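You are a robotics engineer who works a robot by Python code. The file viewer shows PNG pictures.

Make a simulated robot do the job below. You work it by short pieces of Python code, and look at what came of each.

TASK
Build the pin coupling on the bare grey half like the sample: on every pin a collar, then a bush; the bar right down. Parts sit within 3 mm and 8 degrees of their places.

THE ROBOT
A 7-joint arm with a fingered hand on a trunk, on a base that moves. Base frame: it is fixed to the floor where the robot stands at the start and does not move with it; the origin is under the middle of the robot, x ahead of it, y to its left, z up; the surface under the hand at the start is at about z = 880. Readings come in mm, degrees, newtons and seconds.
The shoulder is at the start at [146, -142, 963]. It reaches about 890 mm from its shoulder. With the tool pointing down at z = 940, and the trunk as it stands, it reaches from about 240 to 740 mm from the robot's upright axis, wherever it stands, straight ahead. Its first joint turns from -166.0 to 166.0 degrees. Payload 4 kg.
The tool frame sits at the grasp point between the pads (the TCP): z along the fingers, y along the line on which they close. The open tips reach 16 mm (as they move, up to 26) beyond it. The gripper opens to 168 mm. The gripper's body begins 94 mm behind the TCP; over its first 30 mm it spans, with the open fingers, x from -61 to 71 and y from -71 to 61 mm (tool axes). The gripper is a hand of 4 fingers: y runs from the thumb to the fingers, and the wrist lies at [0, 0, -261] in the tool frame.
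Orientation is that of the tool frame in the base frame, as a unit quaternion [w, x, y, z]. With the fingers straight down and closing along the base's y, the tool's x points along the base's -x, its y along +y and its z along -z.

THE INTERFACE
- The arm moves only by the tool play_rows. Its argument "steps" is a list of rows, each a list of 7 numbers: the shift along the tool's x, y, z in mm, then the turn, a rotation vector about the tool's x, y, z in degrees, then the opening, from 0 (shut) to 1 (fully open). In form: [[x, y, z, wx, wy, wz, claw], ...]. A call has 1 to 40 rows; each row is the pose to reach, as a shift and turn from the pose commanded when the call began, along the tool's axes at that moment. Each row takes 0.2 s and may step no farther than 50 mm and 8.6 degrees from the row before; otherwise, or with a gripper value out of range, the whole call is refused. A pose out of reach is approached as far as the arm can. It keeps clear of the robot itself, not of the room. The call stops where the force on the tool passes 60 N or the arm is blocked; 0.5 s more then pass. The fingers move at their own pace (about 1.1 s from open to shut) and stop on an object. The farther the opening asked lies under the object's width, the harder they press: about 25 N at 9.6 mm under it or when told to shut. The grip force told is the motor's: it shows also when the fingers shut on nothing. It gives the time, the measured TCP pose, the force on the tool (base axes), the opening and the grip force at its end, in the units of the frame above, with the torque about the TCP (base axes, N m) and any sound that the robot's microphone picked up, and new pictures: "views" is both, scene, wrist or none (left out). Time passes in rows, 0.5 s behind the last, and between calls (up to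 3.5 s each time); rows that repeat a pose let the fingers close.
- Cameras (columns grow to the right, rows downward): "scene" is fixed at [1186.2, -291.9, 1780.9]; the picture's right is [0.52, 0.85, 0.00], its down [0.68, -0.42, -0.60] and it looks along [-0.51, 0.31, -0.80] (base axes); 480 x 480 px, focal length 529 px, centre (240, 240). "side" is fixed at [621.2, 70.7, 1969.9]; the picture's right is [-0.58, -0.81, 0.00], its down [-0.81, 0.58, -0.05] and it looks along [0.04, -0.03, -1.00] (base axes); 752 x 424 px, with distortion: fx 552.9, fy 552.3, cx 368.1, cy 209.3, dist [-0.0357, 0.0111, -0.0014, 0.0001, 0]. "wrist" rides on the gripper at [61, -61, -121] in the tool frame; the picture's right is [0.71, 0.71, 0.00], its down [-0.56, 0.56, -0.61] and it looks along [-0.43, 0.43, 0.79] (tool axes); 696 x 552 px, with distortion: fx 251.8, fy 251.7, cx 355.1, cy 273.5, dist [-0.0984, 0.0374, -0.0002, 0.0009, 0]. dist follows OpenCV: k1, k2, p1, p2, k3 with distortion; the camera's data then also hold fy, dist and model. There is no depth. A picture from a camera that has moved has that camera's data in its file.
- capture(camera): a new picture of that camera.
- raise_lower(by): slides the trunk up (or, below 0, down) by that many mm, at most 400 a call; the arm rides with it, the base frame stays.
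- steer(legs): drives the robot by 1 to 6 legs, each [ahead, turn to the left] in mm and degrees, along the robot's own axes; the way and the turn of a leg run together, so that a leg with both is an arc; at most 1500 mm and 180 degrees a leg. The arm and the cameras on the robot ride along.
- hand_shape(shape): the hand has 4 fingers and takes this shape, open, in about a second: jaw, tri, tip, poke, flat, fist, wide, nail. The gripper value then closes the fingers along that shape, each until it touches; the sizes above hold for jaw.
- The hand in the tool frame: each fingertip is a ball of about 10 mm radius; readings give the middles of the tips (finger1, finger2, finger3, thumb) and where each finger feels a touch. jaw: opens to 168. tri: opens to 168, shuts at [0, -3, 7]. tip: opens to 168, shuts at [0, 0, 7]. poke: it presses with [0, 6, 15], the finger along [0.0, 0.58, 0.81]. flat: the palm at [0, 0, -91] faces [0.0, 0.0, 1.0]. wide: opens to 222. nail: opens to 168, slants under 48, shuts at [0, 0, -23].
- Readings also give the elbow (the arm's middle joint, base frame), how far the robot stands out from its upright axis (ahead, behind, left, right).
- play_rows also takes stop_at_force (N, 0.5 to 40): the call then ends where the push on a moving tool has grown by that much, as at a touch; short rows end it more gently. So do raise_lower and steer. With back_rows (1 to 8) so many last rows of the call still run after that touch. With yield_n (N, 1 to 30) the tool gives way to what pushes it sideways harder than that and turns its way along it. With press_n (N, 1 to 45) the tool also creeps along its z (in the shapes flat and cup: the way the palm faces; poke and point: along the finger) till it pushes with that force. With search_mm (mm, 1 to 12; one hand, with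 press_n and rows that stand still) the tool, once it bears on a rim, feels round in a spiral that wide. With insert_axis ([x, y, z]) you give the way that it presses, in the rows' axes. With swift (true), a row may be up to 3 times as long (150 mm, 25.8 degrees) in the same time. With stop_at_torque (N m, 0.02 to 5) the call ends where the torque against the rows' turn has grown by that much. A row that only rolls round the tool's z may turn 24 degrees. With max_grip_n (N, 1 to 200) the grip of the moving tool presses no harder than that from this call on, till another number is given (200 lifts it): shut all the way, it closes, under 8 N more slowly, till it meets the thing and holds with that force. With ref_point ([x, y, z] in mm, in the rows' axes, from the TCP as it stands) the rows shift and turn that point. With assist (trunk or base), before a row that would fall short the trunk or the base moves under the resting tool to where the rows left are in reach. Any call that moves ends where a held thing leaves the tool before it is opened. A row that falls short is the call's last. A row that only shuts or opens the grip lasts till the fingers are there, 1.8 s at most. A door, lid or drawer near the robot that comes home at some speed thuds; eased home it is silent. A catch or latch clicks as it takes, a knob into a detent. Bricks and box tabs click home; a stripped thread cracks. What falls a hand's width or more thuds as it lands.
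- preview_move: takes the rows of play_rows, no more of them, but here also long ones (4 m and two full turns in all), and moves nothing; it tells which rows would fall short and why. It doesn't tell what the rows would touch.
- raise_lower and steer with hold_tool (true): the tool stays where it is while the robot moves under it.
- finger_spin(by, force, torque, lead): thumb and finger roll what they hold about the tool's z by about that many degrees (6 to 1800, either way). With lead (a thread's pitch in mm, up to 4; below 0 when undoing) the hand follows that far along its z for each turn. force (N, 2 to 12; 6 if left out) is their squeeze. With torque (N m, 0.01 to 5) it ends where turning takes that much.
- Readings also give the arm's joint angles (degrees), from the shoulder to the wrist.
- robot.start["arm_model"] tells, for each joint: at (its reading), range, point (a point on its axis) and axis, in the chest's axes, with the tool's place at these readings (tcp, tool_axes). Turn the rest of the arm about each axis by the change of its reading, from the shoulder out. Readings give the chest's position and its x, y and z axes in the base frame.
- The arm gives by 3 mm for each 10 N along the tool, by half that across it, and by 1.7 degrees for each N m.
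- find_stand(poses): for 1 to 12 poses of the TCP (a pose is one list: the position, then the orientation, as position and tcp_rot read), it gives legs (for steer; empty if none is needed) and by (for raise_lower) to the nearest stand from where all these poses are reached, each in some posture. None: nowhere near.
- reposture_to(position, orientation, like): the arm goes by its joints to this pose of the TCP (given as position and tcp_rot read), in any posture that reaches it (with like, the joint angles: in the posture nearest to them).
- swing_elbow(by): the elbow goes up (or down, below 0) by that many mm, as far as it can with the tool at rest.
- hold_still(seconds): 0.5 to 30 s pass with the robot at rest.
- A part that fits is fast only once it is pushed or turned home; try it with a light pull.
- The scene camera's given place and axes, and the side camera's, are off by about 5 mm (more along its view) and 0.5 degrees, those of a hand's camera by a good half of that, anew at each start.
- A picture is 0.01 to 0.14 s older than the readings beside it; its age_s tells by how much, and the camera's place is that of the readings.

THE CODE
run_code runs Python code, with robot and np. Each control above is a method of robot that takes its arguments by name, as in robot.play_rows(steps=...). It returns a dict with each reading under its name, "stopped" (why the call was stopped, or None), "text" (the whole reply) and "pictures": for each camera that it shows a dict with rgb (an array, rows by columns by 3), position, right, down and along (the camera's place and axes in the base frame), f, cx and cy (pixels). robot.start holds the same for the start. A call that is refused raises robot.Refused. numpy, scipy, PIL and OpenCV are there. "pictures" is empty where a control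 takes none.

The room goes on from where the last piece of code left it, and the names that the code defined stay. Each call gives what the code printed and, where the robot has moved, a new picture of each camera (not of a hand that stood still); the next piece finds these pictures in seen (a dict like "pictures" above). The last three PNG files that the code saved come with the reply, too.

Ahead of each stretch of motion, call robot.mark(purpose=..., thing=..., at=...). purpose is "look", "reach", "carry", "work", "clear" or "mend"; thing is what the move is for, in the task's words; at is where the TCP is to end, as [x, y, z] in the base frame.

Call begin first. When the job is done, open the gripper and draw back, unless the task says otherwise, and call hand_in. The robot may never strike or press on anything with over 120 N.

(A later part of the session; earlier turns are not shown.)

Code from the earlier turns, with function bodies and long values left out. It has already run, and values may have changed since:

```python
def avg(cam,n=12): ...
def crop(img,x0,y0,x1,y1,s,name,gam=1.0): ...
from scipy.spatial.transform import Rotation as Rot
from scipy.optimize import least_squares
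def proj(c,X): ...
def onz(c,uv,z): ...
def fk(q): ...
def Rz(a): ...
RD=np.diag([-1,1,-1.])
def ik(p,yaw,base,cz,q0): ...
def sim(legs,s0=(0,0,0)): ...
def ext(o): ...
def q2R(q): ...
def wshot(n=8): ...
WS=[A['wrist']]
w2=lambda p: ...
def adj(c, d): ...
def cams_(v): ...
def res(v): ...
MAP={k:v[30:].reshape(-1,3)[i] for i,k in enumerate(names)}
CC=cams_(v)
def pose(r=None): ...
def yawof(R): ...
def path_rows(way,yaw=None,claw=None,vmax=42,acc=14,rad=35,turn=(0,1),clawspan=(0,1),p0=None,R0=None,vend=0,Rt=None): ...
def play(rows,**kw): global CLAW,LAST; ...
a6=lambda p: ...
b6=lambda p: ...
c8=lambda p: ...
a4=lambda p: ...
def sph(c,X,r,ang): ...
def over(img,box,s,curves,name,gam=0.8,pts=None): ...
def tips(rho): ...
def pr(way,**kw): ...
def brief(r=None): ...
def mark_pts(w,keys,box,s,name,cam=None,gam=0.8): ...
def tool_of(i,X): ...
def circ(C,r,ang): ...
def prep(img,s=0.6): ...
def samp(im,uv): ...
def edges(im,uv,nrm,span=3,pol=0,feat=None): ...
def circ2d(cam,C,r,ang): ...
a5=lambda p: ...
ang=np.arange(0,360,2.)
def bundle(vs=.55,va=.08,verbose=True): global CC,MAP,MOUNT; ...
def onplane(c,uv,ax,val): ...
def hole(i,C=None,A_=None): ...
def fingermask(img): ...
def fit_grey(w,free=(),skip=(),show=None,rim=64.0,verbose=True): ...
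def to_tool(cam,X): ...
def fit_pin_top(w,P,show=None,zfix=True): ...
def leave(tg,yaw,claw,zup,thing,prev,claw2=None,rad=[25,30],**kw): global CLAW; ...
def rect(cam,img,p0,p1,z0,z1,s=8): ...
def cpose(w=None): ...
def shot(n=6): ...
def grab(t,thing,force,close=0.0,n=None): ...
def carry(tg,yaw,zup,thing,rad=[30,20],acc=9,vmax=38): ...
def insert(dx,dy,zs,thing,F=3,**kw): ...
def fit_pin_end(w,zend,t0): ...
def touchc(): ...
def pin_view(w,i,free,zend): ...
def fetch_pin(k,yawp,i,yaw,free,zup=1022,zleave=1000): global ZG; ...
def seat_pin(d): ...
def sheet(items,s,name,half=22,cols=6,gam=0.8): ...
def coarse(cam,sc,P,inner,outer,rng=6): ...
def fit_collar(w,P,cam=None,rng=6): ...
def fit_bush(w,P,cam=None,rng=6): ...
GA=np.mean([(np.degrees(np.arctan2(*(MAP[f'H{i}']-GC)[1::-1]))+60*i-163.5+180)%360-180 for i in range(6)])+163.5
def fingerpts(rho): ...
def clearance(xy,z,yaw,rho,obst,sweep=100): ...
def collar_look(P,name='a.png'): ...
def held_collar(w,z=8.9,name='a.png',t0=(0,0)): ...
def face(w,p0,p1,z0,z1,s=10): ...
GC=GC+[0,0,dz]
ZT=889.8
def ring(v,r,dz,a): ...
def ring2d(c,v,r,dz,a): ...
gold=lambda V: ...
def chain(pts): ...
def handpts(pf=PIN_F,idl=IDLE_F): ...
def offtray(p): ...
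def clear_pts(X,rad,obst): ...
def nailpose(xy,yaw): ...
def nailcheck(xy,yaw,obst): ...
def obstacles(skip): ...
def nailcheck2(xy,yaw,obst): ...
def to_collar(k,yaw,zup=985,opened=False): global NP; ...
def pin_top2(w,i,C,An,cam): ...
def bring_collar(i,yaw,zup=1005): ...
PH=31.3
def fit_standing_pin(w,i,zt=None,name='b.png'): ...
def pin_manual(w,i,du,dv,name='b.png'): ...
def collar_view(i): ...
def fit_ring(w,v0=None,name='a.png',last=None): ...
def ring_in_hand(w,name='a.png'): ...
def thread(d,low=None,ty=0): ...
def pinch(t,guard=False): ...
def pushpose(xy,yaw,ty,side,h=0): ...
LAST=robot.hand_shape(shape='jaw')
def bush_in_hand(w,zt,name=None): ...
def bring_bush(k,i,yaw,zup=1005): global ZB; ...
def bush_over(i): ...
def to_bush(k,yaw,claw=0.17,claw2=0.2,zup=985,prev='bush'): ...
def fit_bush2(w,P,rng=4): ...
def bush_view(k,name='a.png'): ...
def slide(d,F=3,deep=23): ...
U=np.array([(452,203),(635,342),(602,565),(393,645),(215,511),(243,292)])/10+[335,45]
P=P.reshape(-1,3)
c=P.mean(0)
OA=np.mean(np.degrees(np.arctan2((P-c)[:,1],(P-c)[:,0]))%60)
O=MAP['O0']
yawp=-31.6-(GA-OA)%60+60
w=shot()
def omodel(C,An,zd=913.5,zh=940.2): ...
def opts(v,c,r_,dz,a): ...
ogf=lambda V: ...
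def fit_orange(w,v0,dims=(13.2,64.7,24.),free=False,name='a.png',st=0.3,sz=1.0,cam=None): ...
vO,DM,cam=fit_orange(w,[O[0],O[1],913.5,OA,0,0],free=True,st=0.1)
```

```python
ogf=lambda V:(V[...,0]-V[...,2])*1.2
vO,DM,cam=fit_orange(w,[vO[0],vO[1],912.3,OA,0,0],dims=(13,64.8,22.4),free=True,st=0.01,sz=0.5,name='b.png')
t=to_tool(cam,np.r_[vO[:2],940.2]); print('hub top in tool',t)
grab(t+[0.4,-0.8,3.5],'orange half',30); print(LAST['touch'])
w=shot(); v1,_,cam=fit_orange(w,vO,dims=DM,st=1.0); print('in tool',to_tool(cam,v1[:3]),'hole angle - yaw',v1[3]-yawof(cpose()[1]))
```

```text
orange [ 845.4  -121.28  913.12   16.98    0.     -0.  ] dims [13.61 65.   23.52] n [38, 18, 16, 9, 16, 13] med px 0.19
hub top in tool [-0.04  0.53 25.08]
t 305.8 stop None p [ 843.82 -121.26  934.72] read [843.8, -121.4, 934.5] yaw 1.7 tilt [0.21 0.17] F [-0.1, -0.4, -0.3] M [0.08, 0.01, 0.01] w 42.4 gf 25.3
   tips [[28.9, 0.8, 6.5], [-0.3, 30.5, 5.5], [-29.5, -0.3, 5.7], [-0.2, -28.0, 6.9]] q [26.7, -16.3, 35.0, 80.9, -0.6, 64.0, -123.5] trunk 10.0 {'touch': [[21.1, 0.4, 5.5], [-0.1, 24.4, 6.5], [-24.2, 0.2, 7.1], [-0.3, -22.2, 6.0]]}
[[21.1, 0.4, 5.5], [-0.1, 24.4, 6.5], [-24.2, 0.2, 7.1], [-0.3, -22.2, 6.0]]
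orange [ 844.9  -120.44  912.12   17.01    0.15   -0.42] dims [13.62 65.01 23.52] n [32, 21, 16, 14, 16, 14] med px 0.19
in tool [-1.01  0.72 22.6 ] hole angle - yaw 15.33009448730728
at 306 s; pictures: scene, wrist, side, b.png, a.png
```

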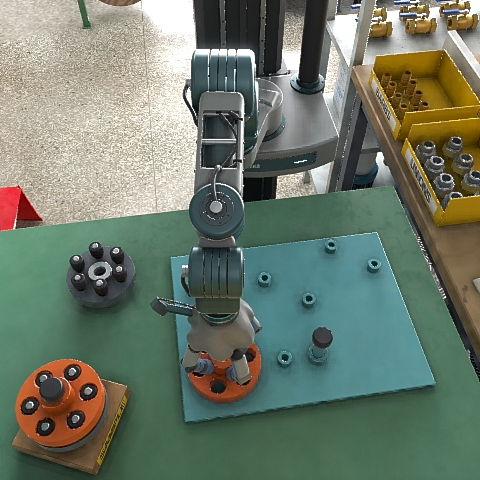

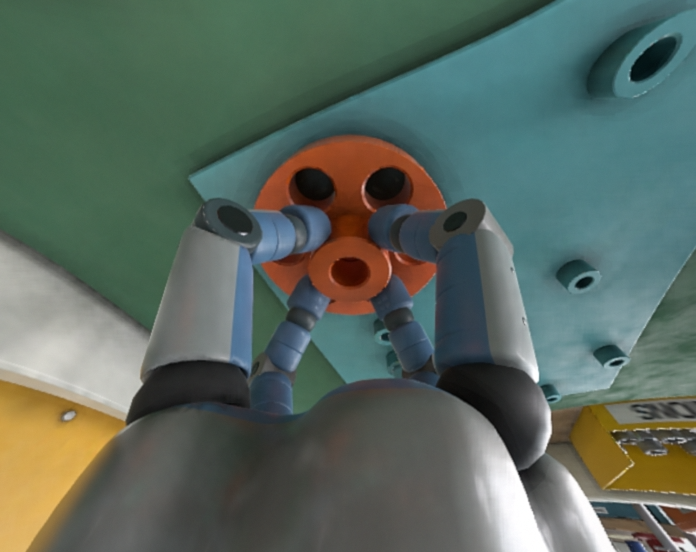

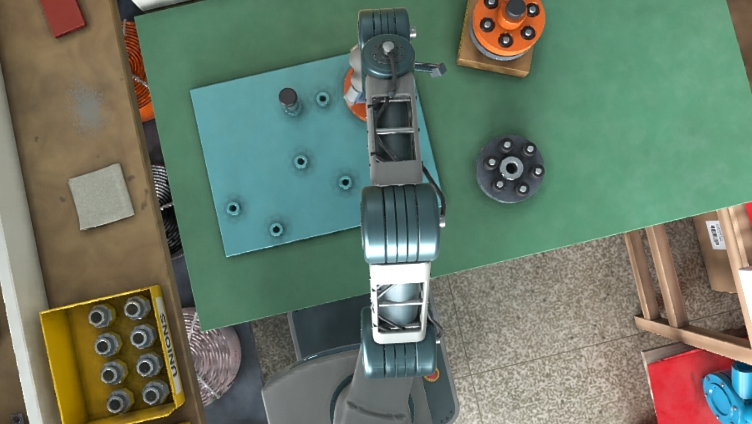

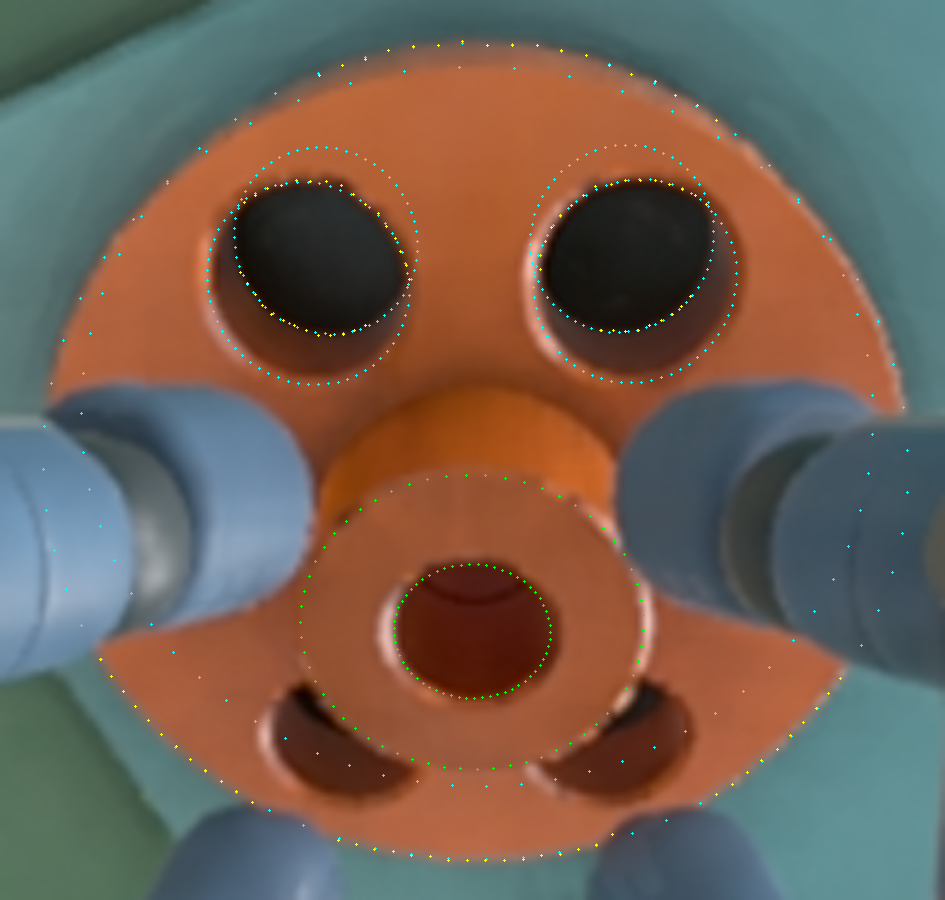

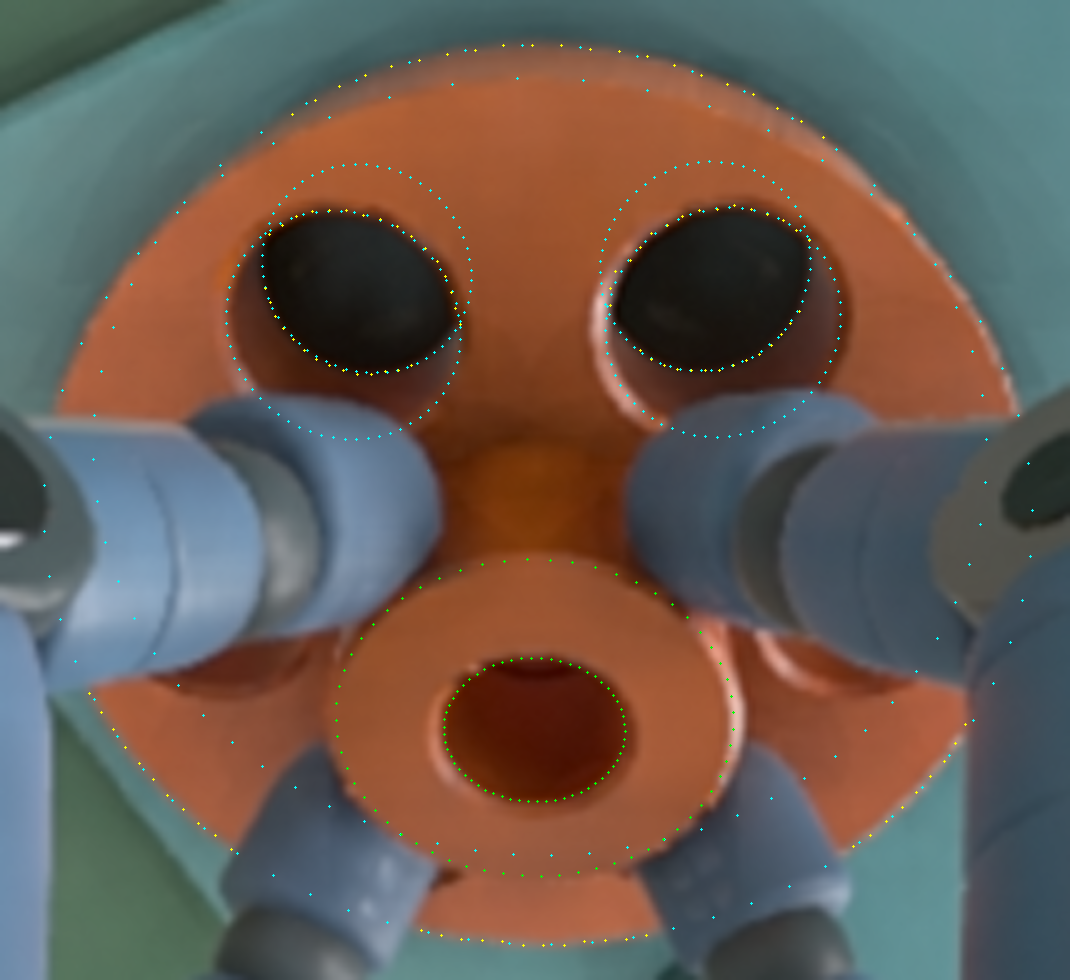

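```python
yaw=GA-15.33-180; oT=to_tool(cam,v1[:3]); tg=np.r_[GC[:2],1008.5]-Rz(yaw)@RD@[oT[0],oT[1],0]
robot.mark(purpose='carry',thing='orange half',at=[float(x) for x in tg])
play([[0,0,-z,0,0,0,0.] for z in (3,9,17,24)]); brief(); assert all(LAST['touch']) and not LAST['stopped']
def orange_in_hand(name='a.png'):
    w=shot(); p,R=cpose(w); y=yawof(R); c0=p+R@oT
    v,_,cam=fit_orange(w,[*c0,y+15.33,0,0],dims=DM,st=1.5,sz=2,name=name); T=to_tool(cam,v[:3]); print('in tool',T,'hole angle - yaw',v[3]-y); return w,v,cam,T
w,v,cam,T=orange_in_hand(); assert np.linalg.norm(T-oT)<2.5 and np.hypot(*v[4:])<2
p0,R0=cpose()
play(pr([[p0[0],p0[1],1020],[tg[0],tg[1],1020],tg],yaw=yaw,rad=[45,12],turn=(0.1,0.92),acc=7,vmax=30)); brief()
w,v,cam,T=orange_in_hand()
cv=[(proj(cam,circ(GC-[0,0,.7],64.7,ang)),(255,0,0))]
for j in range(6): cv+=[(proj(cam,circ(hole(j)+[0,0,PH-.2],5.2,ang[::6])),(255,0,0)),(proj(cam,circ(hole(j)+[0,0,28],12,ang[::6])),(0,255,255))]
over(w['rgb'],(250,100,455,260),6,cv,'b.png',0.7)
```

```text
t 307.1 stop None p [ 844.22 -122.04  960.01] read [844.7, -122.7, 960.1] yaw 1.6 tilt [0.13 0.24] F [0.2, 0.4, -6.5] M [0.02, 0.0, -0.01] w 42.7 gf 24.7
   tips [[28.9, 0.8, 6.5], [-0.3, 30.5, 5.5], [-29.5, -0.3, 5.7], [-0.2, -28.0, 6.9]] q [26.3, -15.8, 33.5, 78.2, -0.8, 68.3, -123.5] trunk 10.0 {'touch': [[22.0, -0.5, 6.2], [0.1, 23.8, 5.6], [-24.1, 0.0, 6.4], [0.2, -22.0, 6.0]]}
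orange [ 845.26 -121.3   937.36   16.91   -0.4    -0.47] dims [13.74 65.   23.52] n [32, 21, 16, 14, 16, 14] med px 0.2
in tool [-1.01  0.61 22.66] hole angle - yaw 15.295124001815868
t 310.8 stop None p [ 564.09 -235.81 1008.19] read [563.8, -236.2, 1008.5] yaw -31.6 tilt [-0.27  0.37] F [0.1, -0.8, -6.8] M [-0.02, 0.0, 0.0] w 42.6 gf 25.2
   tips [[28.9, 0.8, 6.5], [-0.3, 30.5, 5.5], [-29.5, -0.3, 5.7], [-0.2, -28.0, 6.9]] q [47.7, -5.6, 10.7, 101.9, 0.1, 67.8, -122.7] trunk 10.0 {'touch': [[22.2, -0.1, 6.0], [-1.1, 24.0, 5.7], [-24.1, 0.6, 6.7], [0.2, -22.0, 4.8]]}
orange [ 564.99 -235.5   985.54  -16.38   -0.53    0.21] dims [13.77 65.   23.52] n [31, 21, 16, 14, 16, 14] med px 0.21
in tool [-0.78  0.67 22.66] hole angle - yaw 15.21010456190617
at 311 s; pictures: scene, wrist, side, a.png, b.png
```

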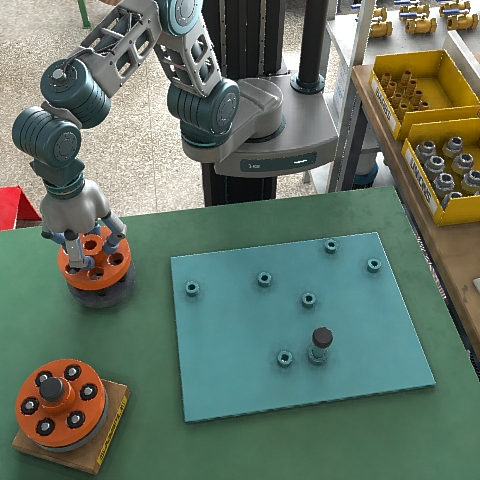

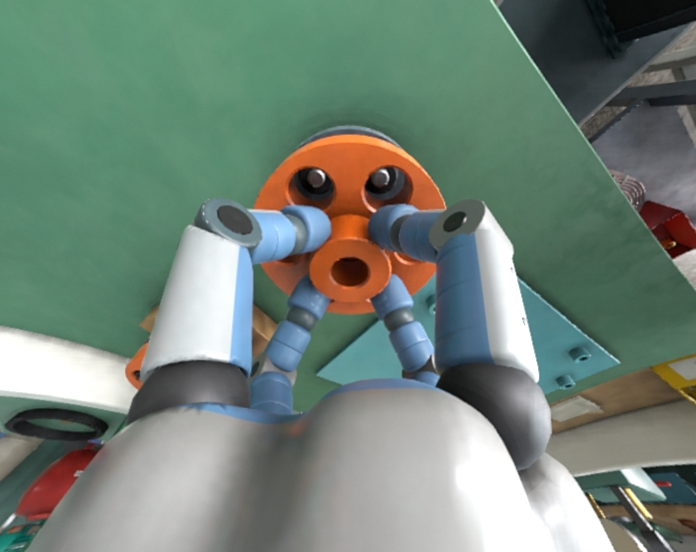

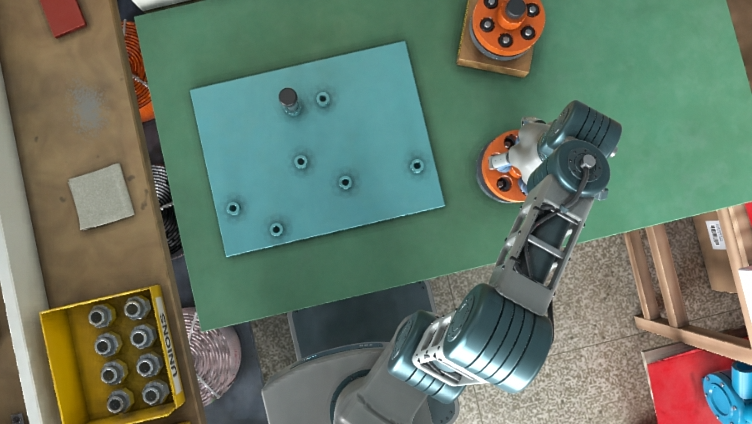

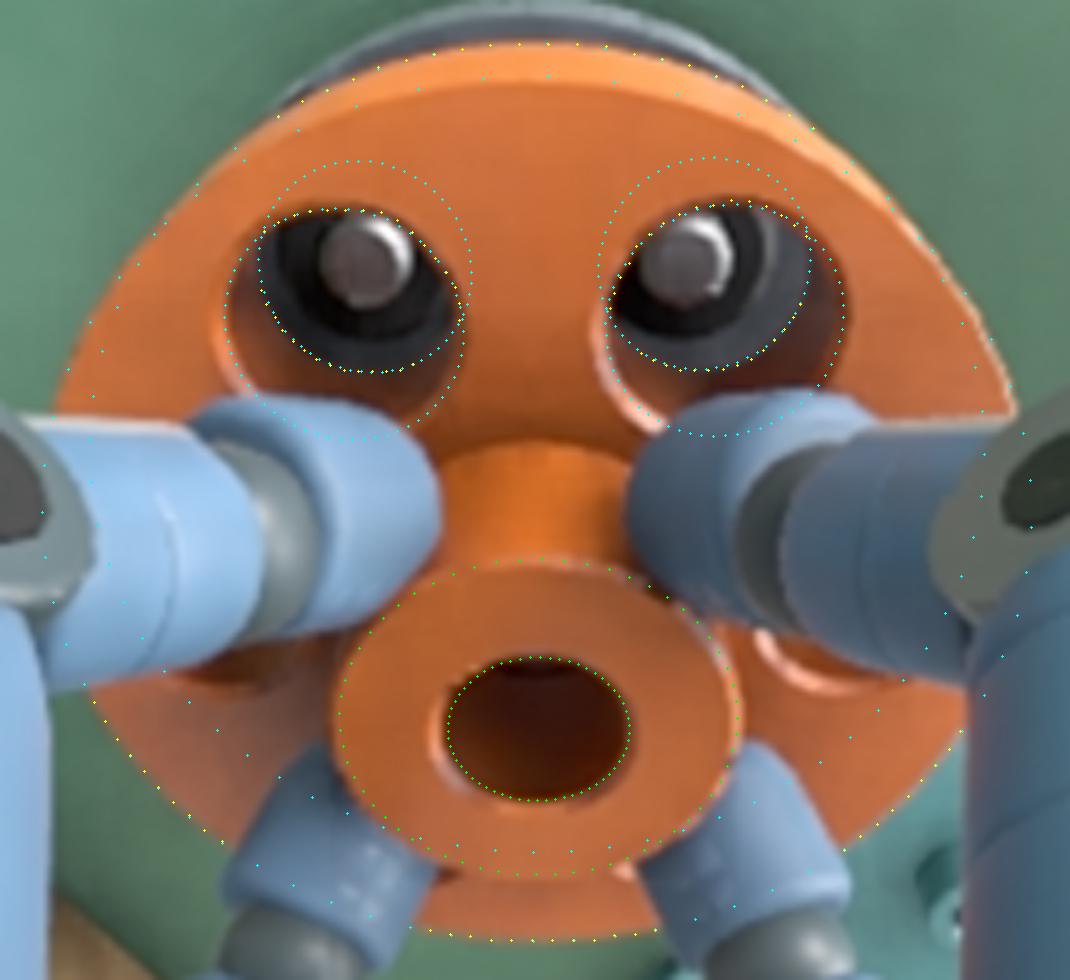

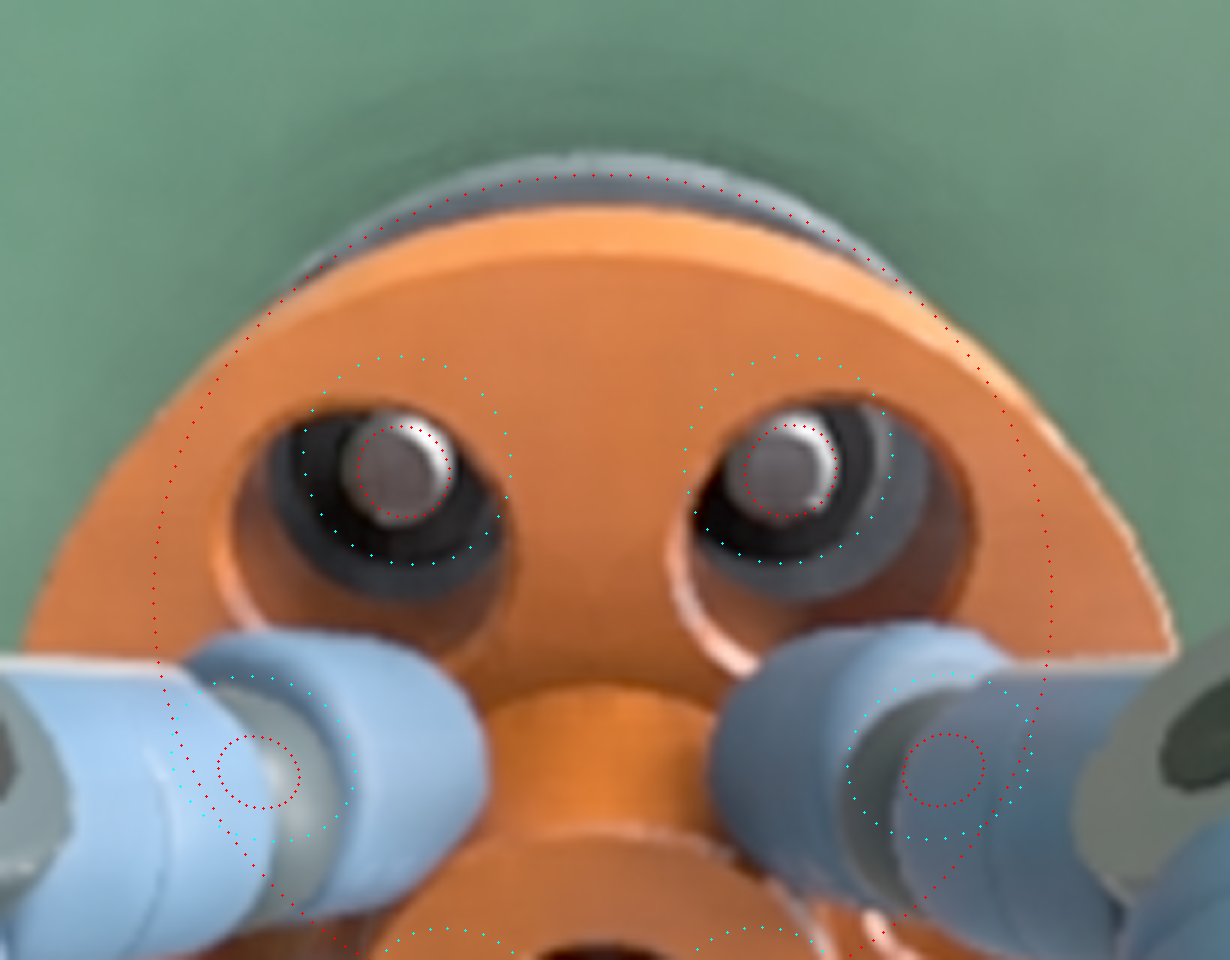

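```python
U=np.array([(398,471),(783,468.5)])/6+[250,100]
Pp=onz(cam,U,953.3); Hs=np.array([hole(j) for j in range(6)]); idx=[int(np.argmin(np.linalg.norm(Hs[:,:2]-q[:2],axis=1))) for q in Pp]; dG=(Pp-Hs[idx])[:,:2]; print(idx,dG)
Ho=np.array([opts(v,c,0,-22.4,np.array([0.]))[0] for c in range(6)]); dd=np.array([ (q-Ho[np.argmin(np.linalg.norm(Ho[:,:2]-q[:2],axis=1))])[:2] for q in Pp]); print('pins - holes',dd)
p0,R0=cpose(w); sh=R0.T@np.r_[dd.mean(0),0]; print('tool shift',sh,'angle',(GA-v[3]+30)%60-30)
rv=R0.T@np.array([0,-0.45,(GA-v[3]+30)%60-30]); print(rv)
zs=[4,7.5,10,12,14.5,19,24,29,32.5,35,37]
rows=[[float(sh[0]*f),float(sh[1]*f),float(z),*[float(x*f) for x in rv],0.] for z,f in zip(zs,[.75]+[1]*10)]
robot.mark(purpose='carry',thing='orange half',at=[float(GC[0]),float(GC[1]),975.])
play(rows,stop_at_force=10,ref_point=[-0.8,0.7,45.]); brief(); print(LAST.get('touch'))
w=shot(3); crop(w['rgb'],240,110,465,325,5,'c.png',0.7)
```

```text
[5, 0] [[ 0.26 -0.69]
 [ 0.14 -0.77]]
pins - holes [[ 2.17 -0.69]
 [ 2.21 -0.72]]
tool shift [-2.23  0.55 -0.01] angle -0.2139639961820592
[-0.24 -0.38  0.21]
t 313.6 stop None p [ 566.97 -236.54  976.26] read [566.8, -236.9, 977.2] yaw -32.1 tilt [0.29 0.14] F [-1.3, -2.4, 2.6] M [0.08, -0.03, 0.0] w 42.7 gf 25.2
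   tips [[28.1, 0.3, 6.6], [-0.3, 30.5, 5.5], [-29.5, -0.3, 5.7], [-0.2, -28.0, 6.9]] q [47.6, -5.5, 13.2, 105.5, -0.6, 61.3, -121.6] trunk 10.0 {'touch': [[21.9, -0.2, 6.1], [-0.2, 23.9, 5.9], [-23.4, -0.5, 5.2], [0.3, -22.3, 5.5]]}
[[21.9, -0.2, 6.1], [-0.2, 23.9, 5.9], [-23.4, -0.5, 5.2], [0.3, -22.3, 5.5]]
at 314 s; pictures: scene, wrist, side, c.png
```

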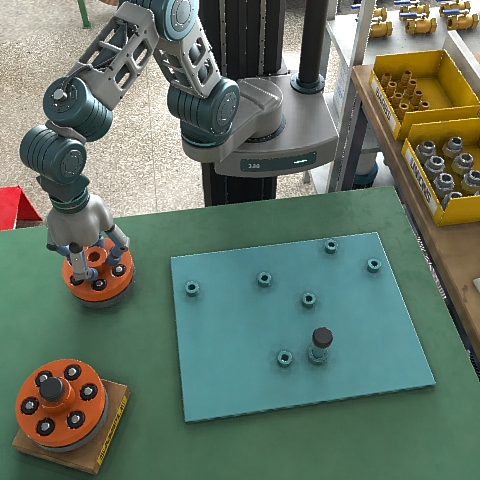

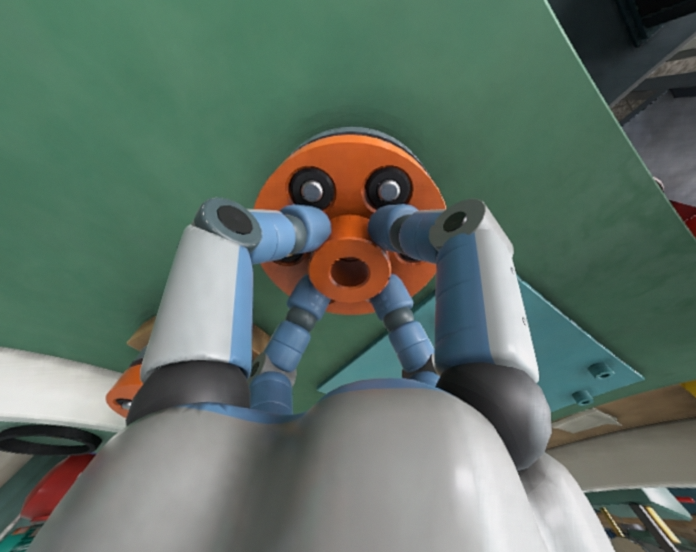

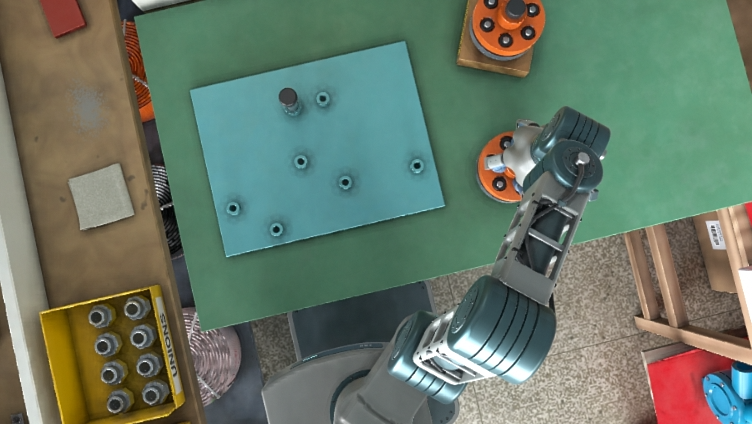

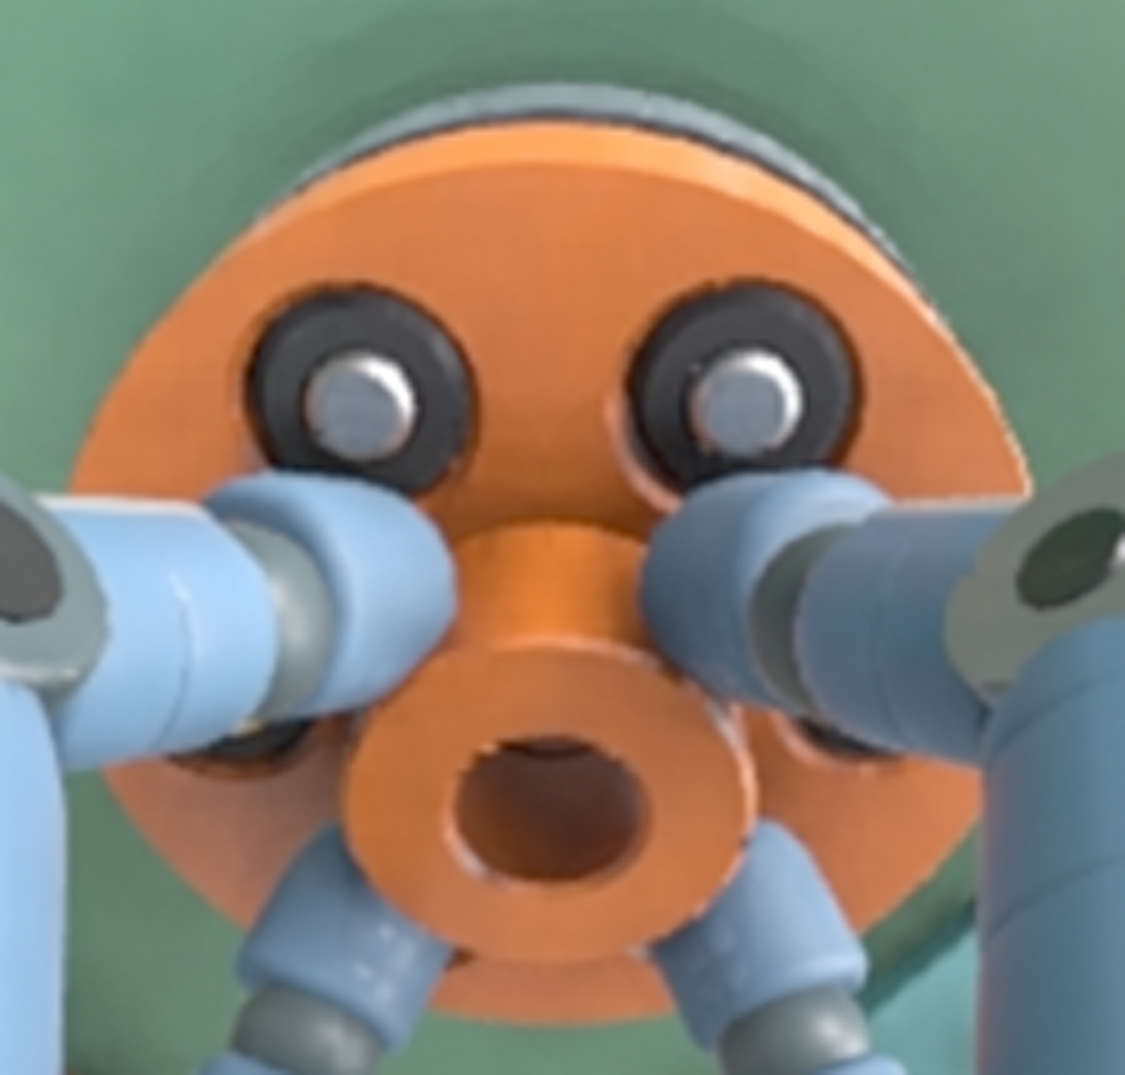

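```python
K=MAP['bar0']; print(K)
ks=[k for k,w in enumerate(WS) if abs(w['last']['time']-275.7)<0.2]; wb=WS[ks[0]]; cam=adj(wb,MOUNT)
cv=[(proj(cam,circ(K,15,ang[::2])),(255,0,0)),(proj(cam,circ(K-[0,0,15],16,ang[::2])),(0,255,255)),(proj(cam,circ(np.r_[K[:2],ZT+17],10,ang[::2])),(255,255,0)),(proj(cam,circ(np.r_[K[:2],ZT+17],16.7,ang[::2])),(0,255,0)),(proj(cam,circ(np.r_[K[:2],945],10,ang[::2])),(255,255,0))]
over(wb['rgb'],(30,135,240,285),6,cv,'a.png',0.6)
ks=[k for k,w in enumerate(WS) if abs(w['last']['time']-222.7)<0.2]; wb=WS[ks[0]]; cam=adj(wb,MOUNT)
cv=[(proj(cam,circ(K,15,ang[::2])),(255,0,0)),(proj(cam,circ(K-[0,0,15],16,ang[::2])),(0,255,255)),(proj(cam,circ(np.r_[K[:2],ZT+17],10,ang[::2])),(255,255,0)),(proj(cam,circ(np.r_[K[:2],ZT+17],16.7,ang[::2])),(0,255,0)),(proj(cam,circ(np.r_[K[:2],945],10,ang[::2])),(255,255,0))]
over(wb['rgb'],(556,230,696,375),7,cv,'b.png',0.6)
ks=[k for k,w in enumerate(WS) if abs(w['last']['time']-297.5)<0.2]; crop(WS[ks[0]]['rgb'],0,290,170,465,6,'c.png',0.7)
```

```text
[912.96  32.72 972.21]
at 314 s; pictures: a.png, b.png, c.png
```

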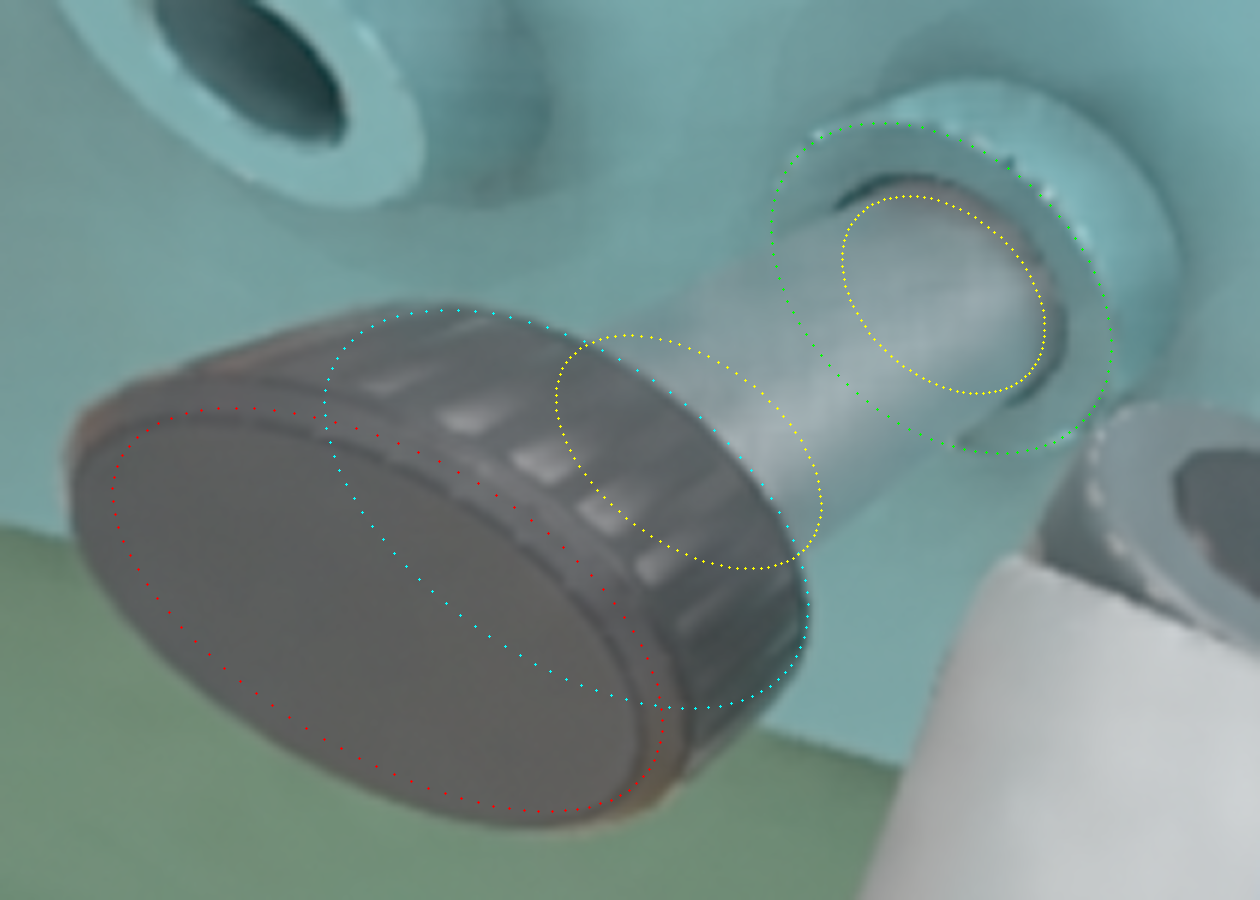

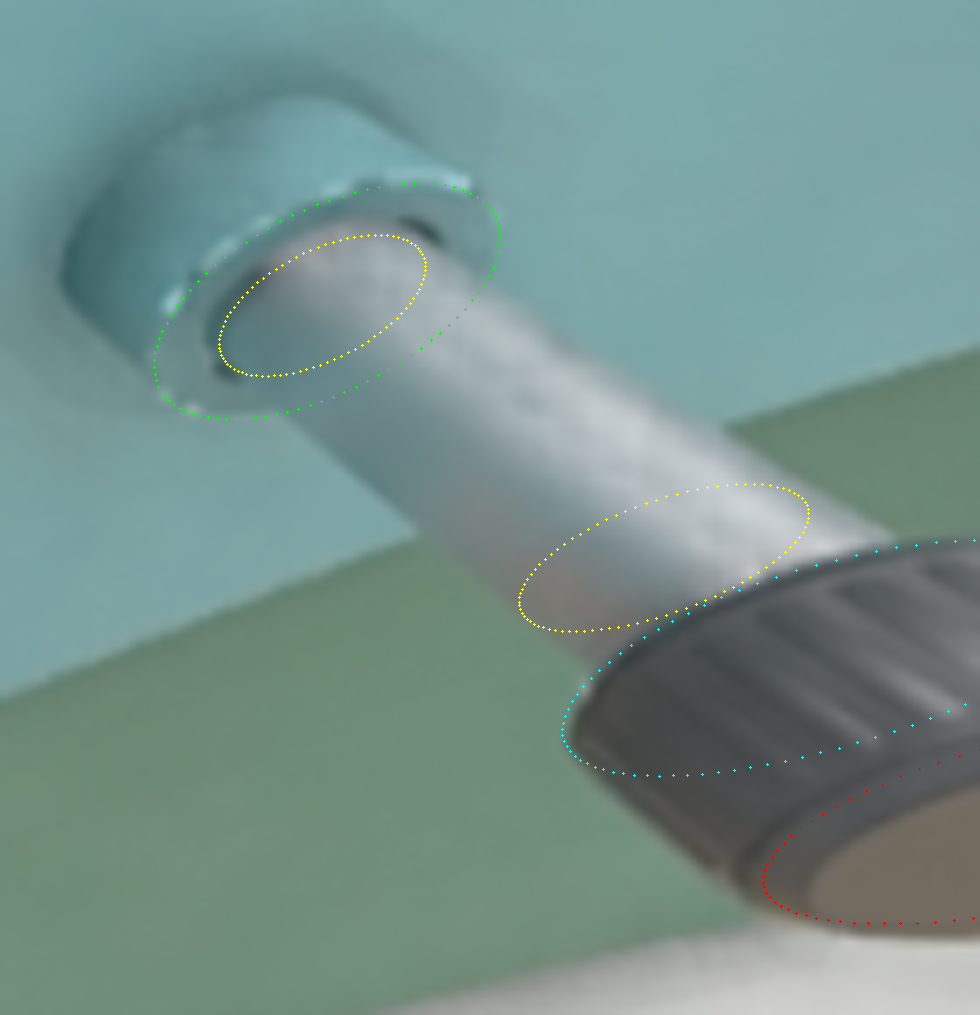

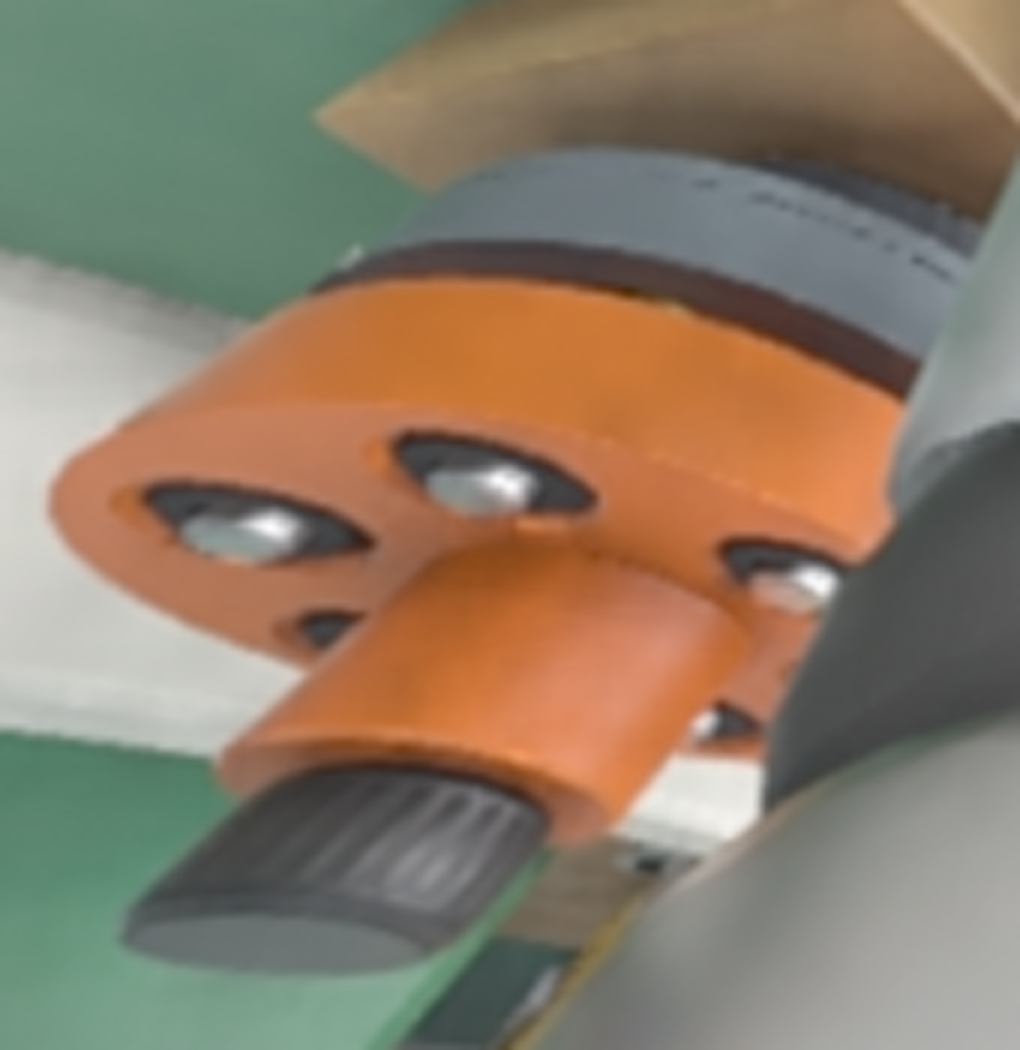

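```python
w,v,cam,T=orange_in_hand()
im=prep(w['rgb'],0.5); res=[]; cv=[]
for j in (5,0):
    Q=hole(j)+[0,0,PH-1.0]; a=np.arange(0,360,10.)
    for span in (3,2):
        u,n=circ2d(cam,Q,6,a); e,g=edges(im,u,n,span,-1,lambda V:np.sqrt(V.mean(-1))*16); ok=g>8
        s=least_squares(lambda x:((proj(cam,circ([x[0],x[1],Q[2]],x[2],a[ok]))-e[ok])*n[ok]).sum(1)/.3,[Q[0],Q[1],6],loss='soft_l1'); Q=np.r_[s.x[:2],Q[2]]
    Ho=np.array([opts(v,c,0,0,np.array([0.]))[0] for c in range(6)]); h=Ho[np.argmin(np.linalg.norm(Ho[:,:2]-Q[:2],axis=1))]
    print(j,'r',s.x[2],'pin-map',(Q-hole(j))[:2],'pin-hole',(Q-h)[:2]); cv+=[(e[ok],(255,255,0)),(proj(cam,circ(h,13.6,ang[::3])),(0,255,255)),(proj(cam,circ(Q,12,ang[::3])),(255,0,0))]
over(w['rgb'],(280,155,425,225),9,cv,'b.png',0.6); print(cpose()[0],v)
```

```text
orange [ 567.77 -236.27  953.56  -16.71   -0.3    -1.34] dims [13.61 65.   23.52] n [31, 21, 16, 0, 16, 0] med px 0.18
in tool [-0.46  0.55 22.71] hole angle - yaw 15.360474676352673
5 r 6.349863357235627 pin-map [ 0.75 -0.17] pin-hole [-0.02  0.2 ]
0 r 6.2236265627249185 pin-map [0.69 0.27] pin-hole [-0.18  0.63]
[ 566.97 -236.54  976.26] [ 567.77 -236.27  953.56  -16.71   -0.3    -1.34]
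at 314 s; pictures: a.png, b.png
```

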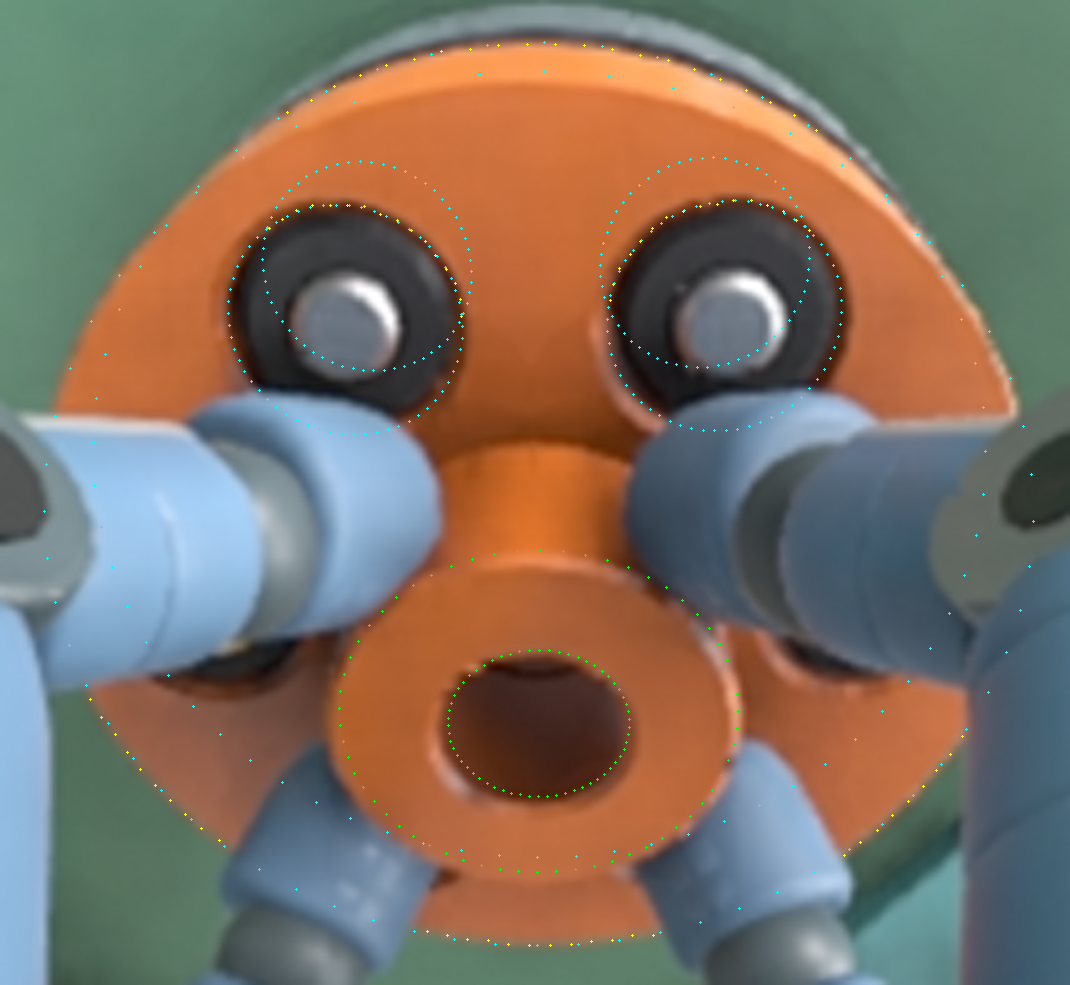

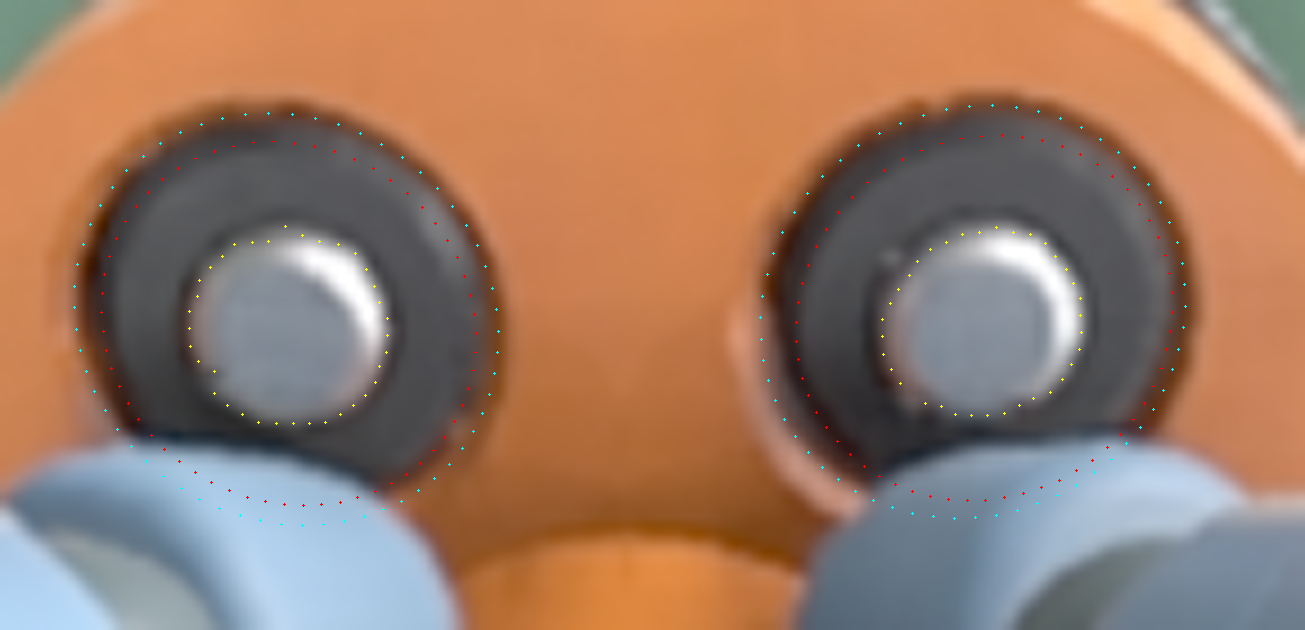

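```python
leave([K[0],K[1],998.],-20,0.30,1018,'bar','orange half',claw2=0.25,rad=[20,18])
w=shot(); cam=adj(w,MOUNT)
def barcv(cam,Kt,ax=np.array([0,0,-1.])):
    return [(proj(cam,circ(Kt,14.3,ang[::3])),(255,0,0)),(proj(cam,circ(Kt+ax*1.7,16,ang[::3])),(255,128,0)),(proj(cam,circ(Kt+ax*16.8,16,ang[::3])),(0,255,255)),(proj(cam,circ(Kt+ax*67,10,ang[::3])),(255,255,0))]
over(w['rgb'],(300,150,410,290),7,barcv(cam,np.r_[K[:2],974])+[(proj(cam,circ(np.r_[K[:2],ZT+17],16.7,ang[::2])),(0,255,0))],'a.png',0.6)
S=avg('side',8); Sc=avg('scene',8); crop(Sc['rgb'],0,215,170,480,5,'b.png',0.8)
```

```text
t 315.6 stop None p [ 567.09 -236.57  976.45] read [566.9, -236.9, 977.4] yaw -32.1 tilt [0.19 0.09] F [-0.7, -0.6, -0.1] M [-0.02, -0.03, 0.02] w 49.7 gf 0.1
   tips [[34.3, -0.1, 7.1], [0.2, 34.0, 7.1], [-33.9, -0.2, 7.1], [0.4, -33.3, 6.5]] q [47.6, -5.5, 13.2, 105.5, -0.5, 61.3, -121.7] trunk 11.0 {'mean force': [-0.27, -0.07, -1.25]}
t 319.2 stop None p [912.71  32.52 993.61] read [912.2, 32.0, 993.6] yaw -20.0 tilt [ 0.28 -0.07] F [-0.4, 0.2, 0.6] M [0.02, 0.01, -0.01] w 42.1 gf 0.1
   tips [[30.5, -0.7, 6.9], [-0.9, 30.0, 7.1], [-30.0, -0.2, 7.5], [-0.5, -31.0, 7.4]] q [9.7, -15.2, 28.0, 80.2, -0.2, 71.6, -86.4] trunk 11.0 {}
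at 319 s; pictures: scene, wrist, side, a.png, b.png
```

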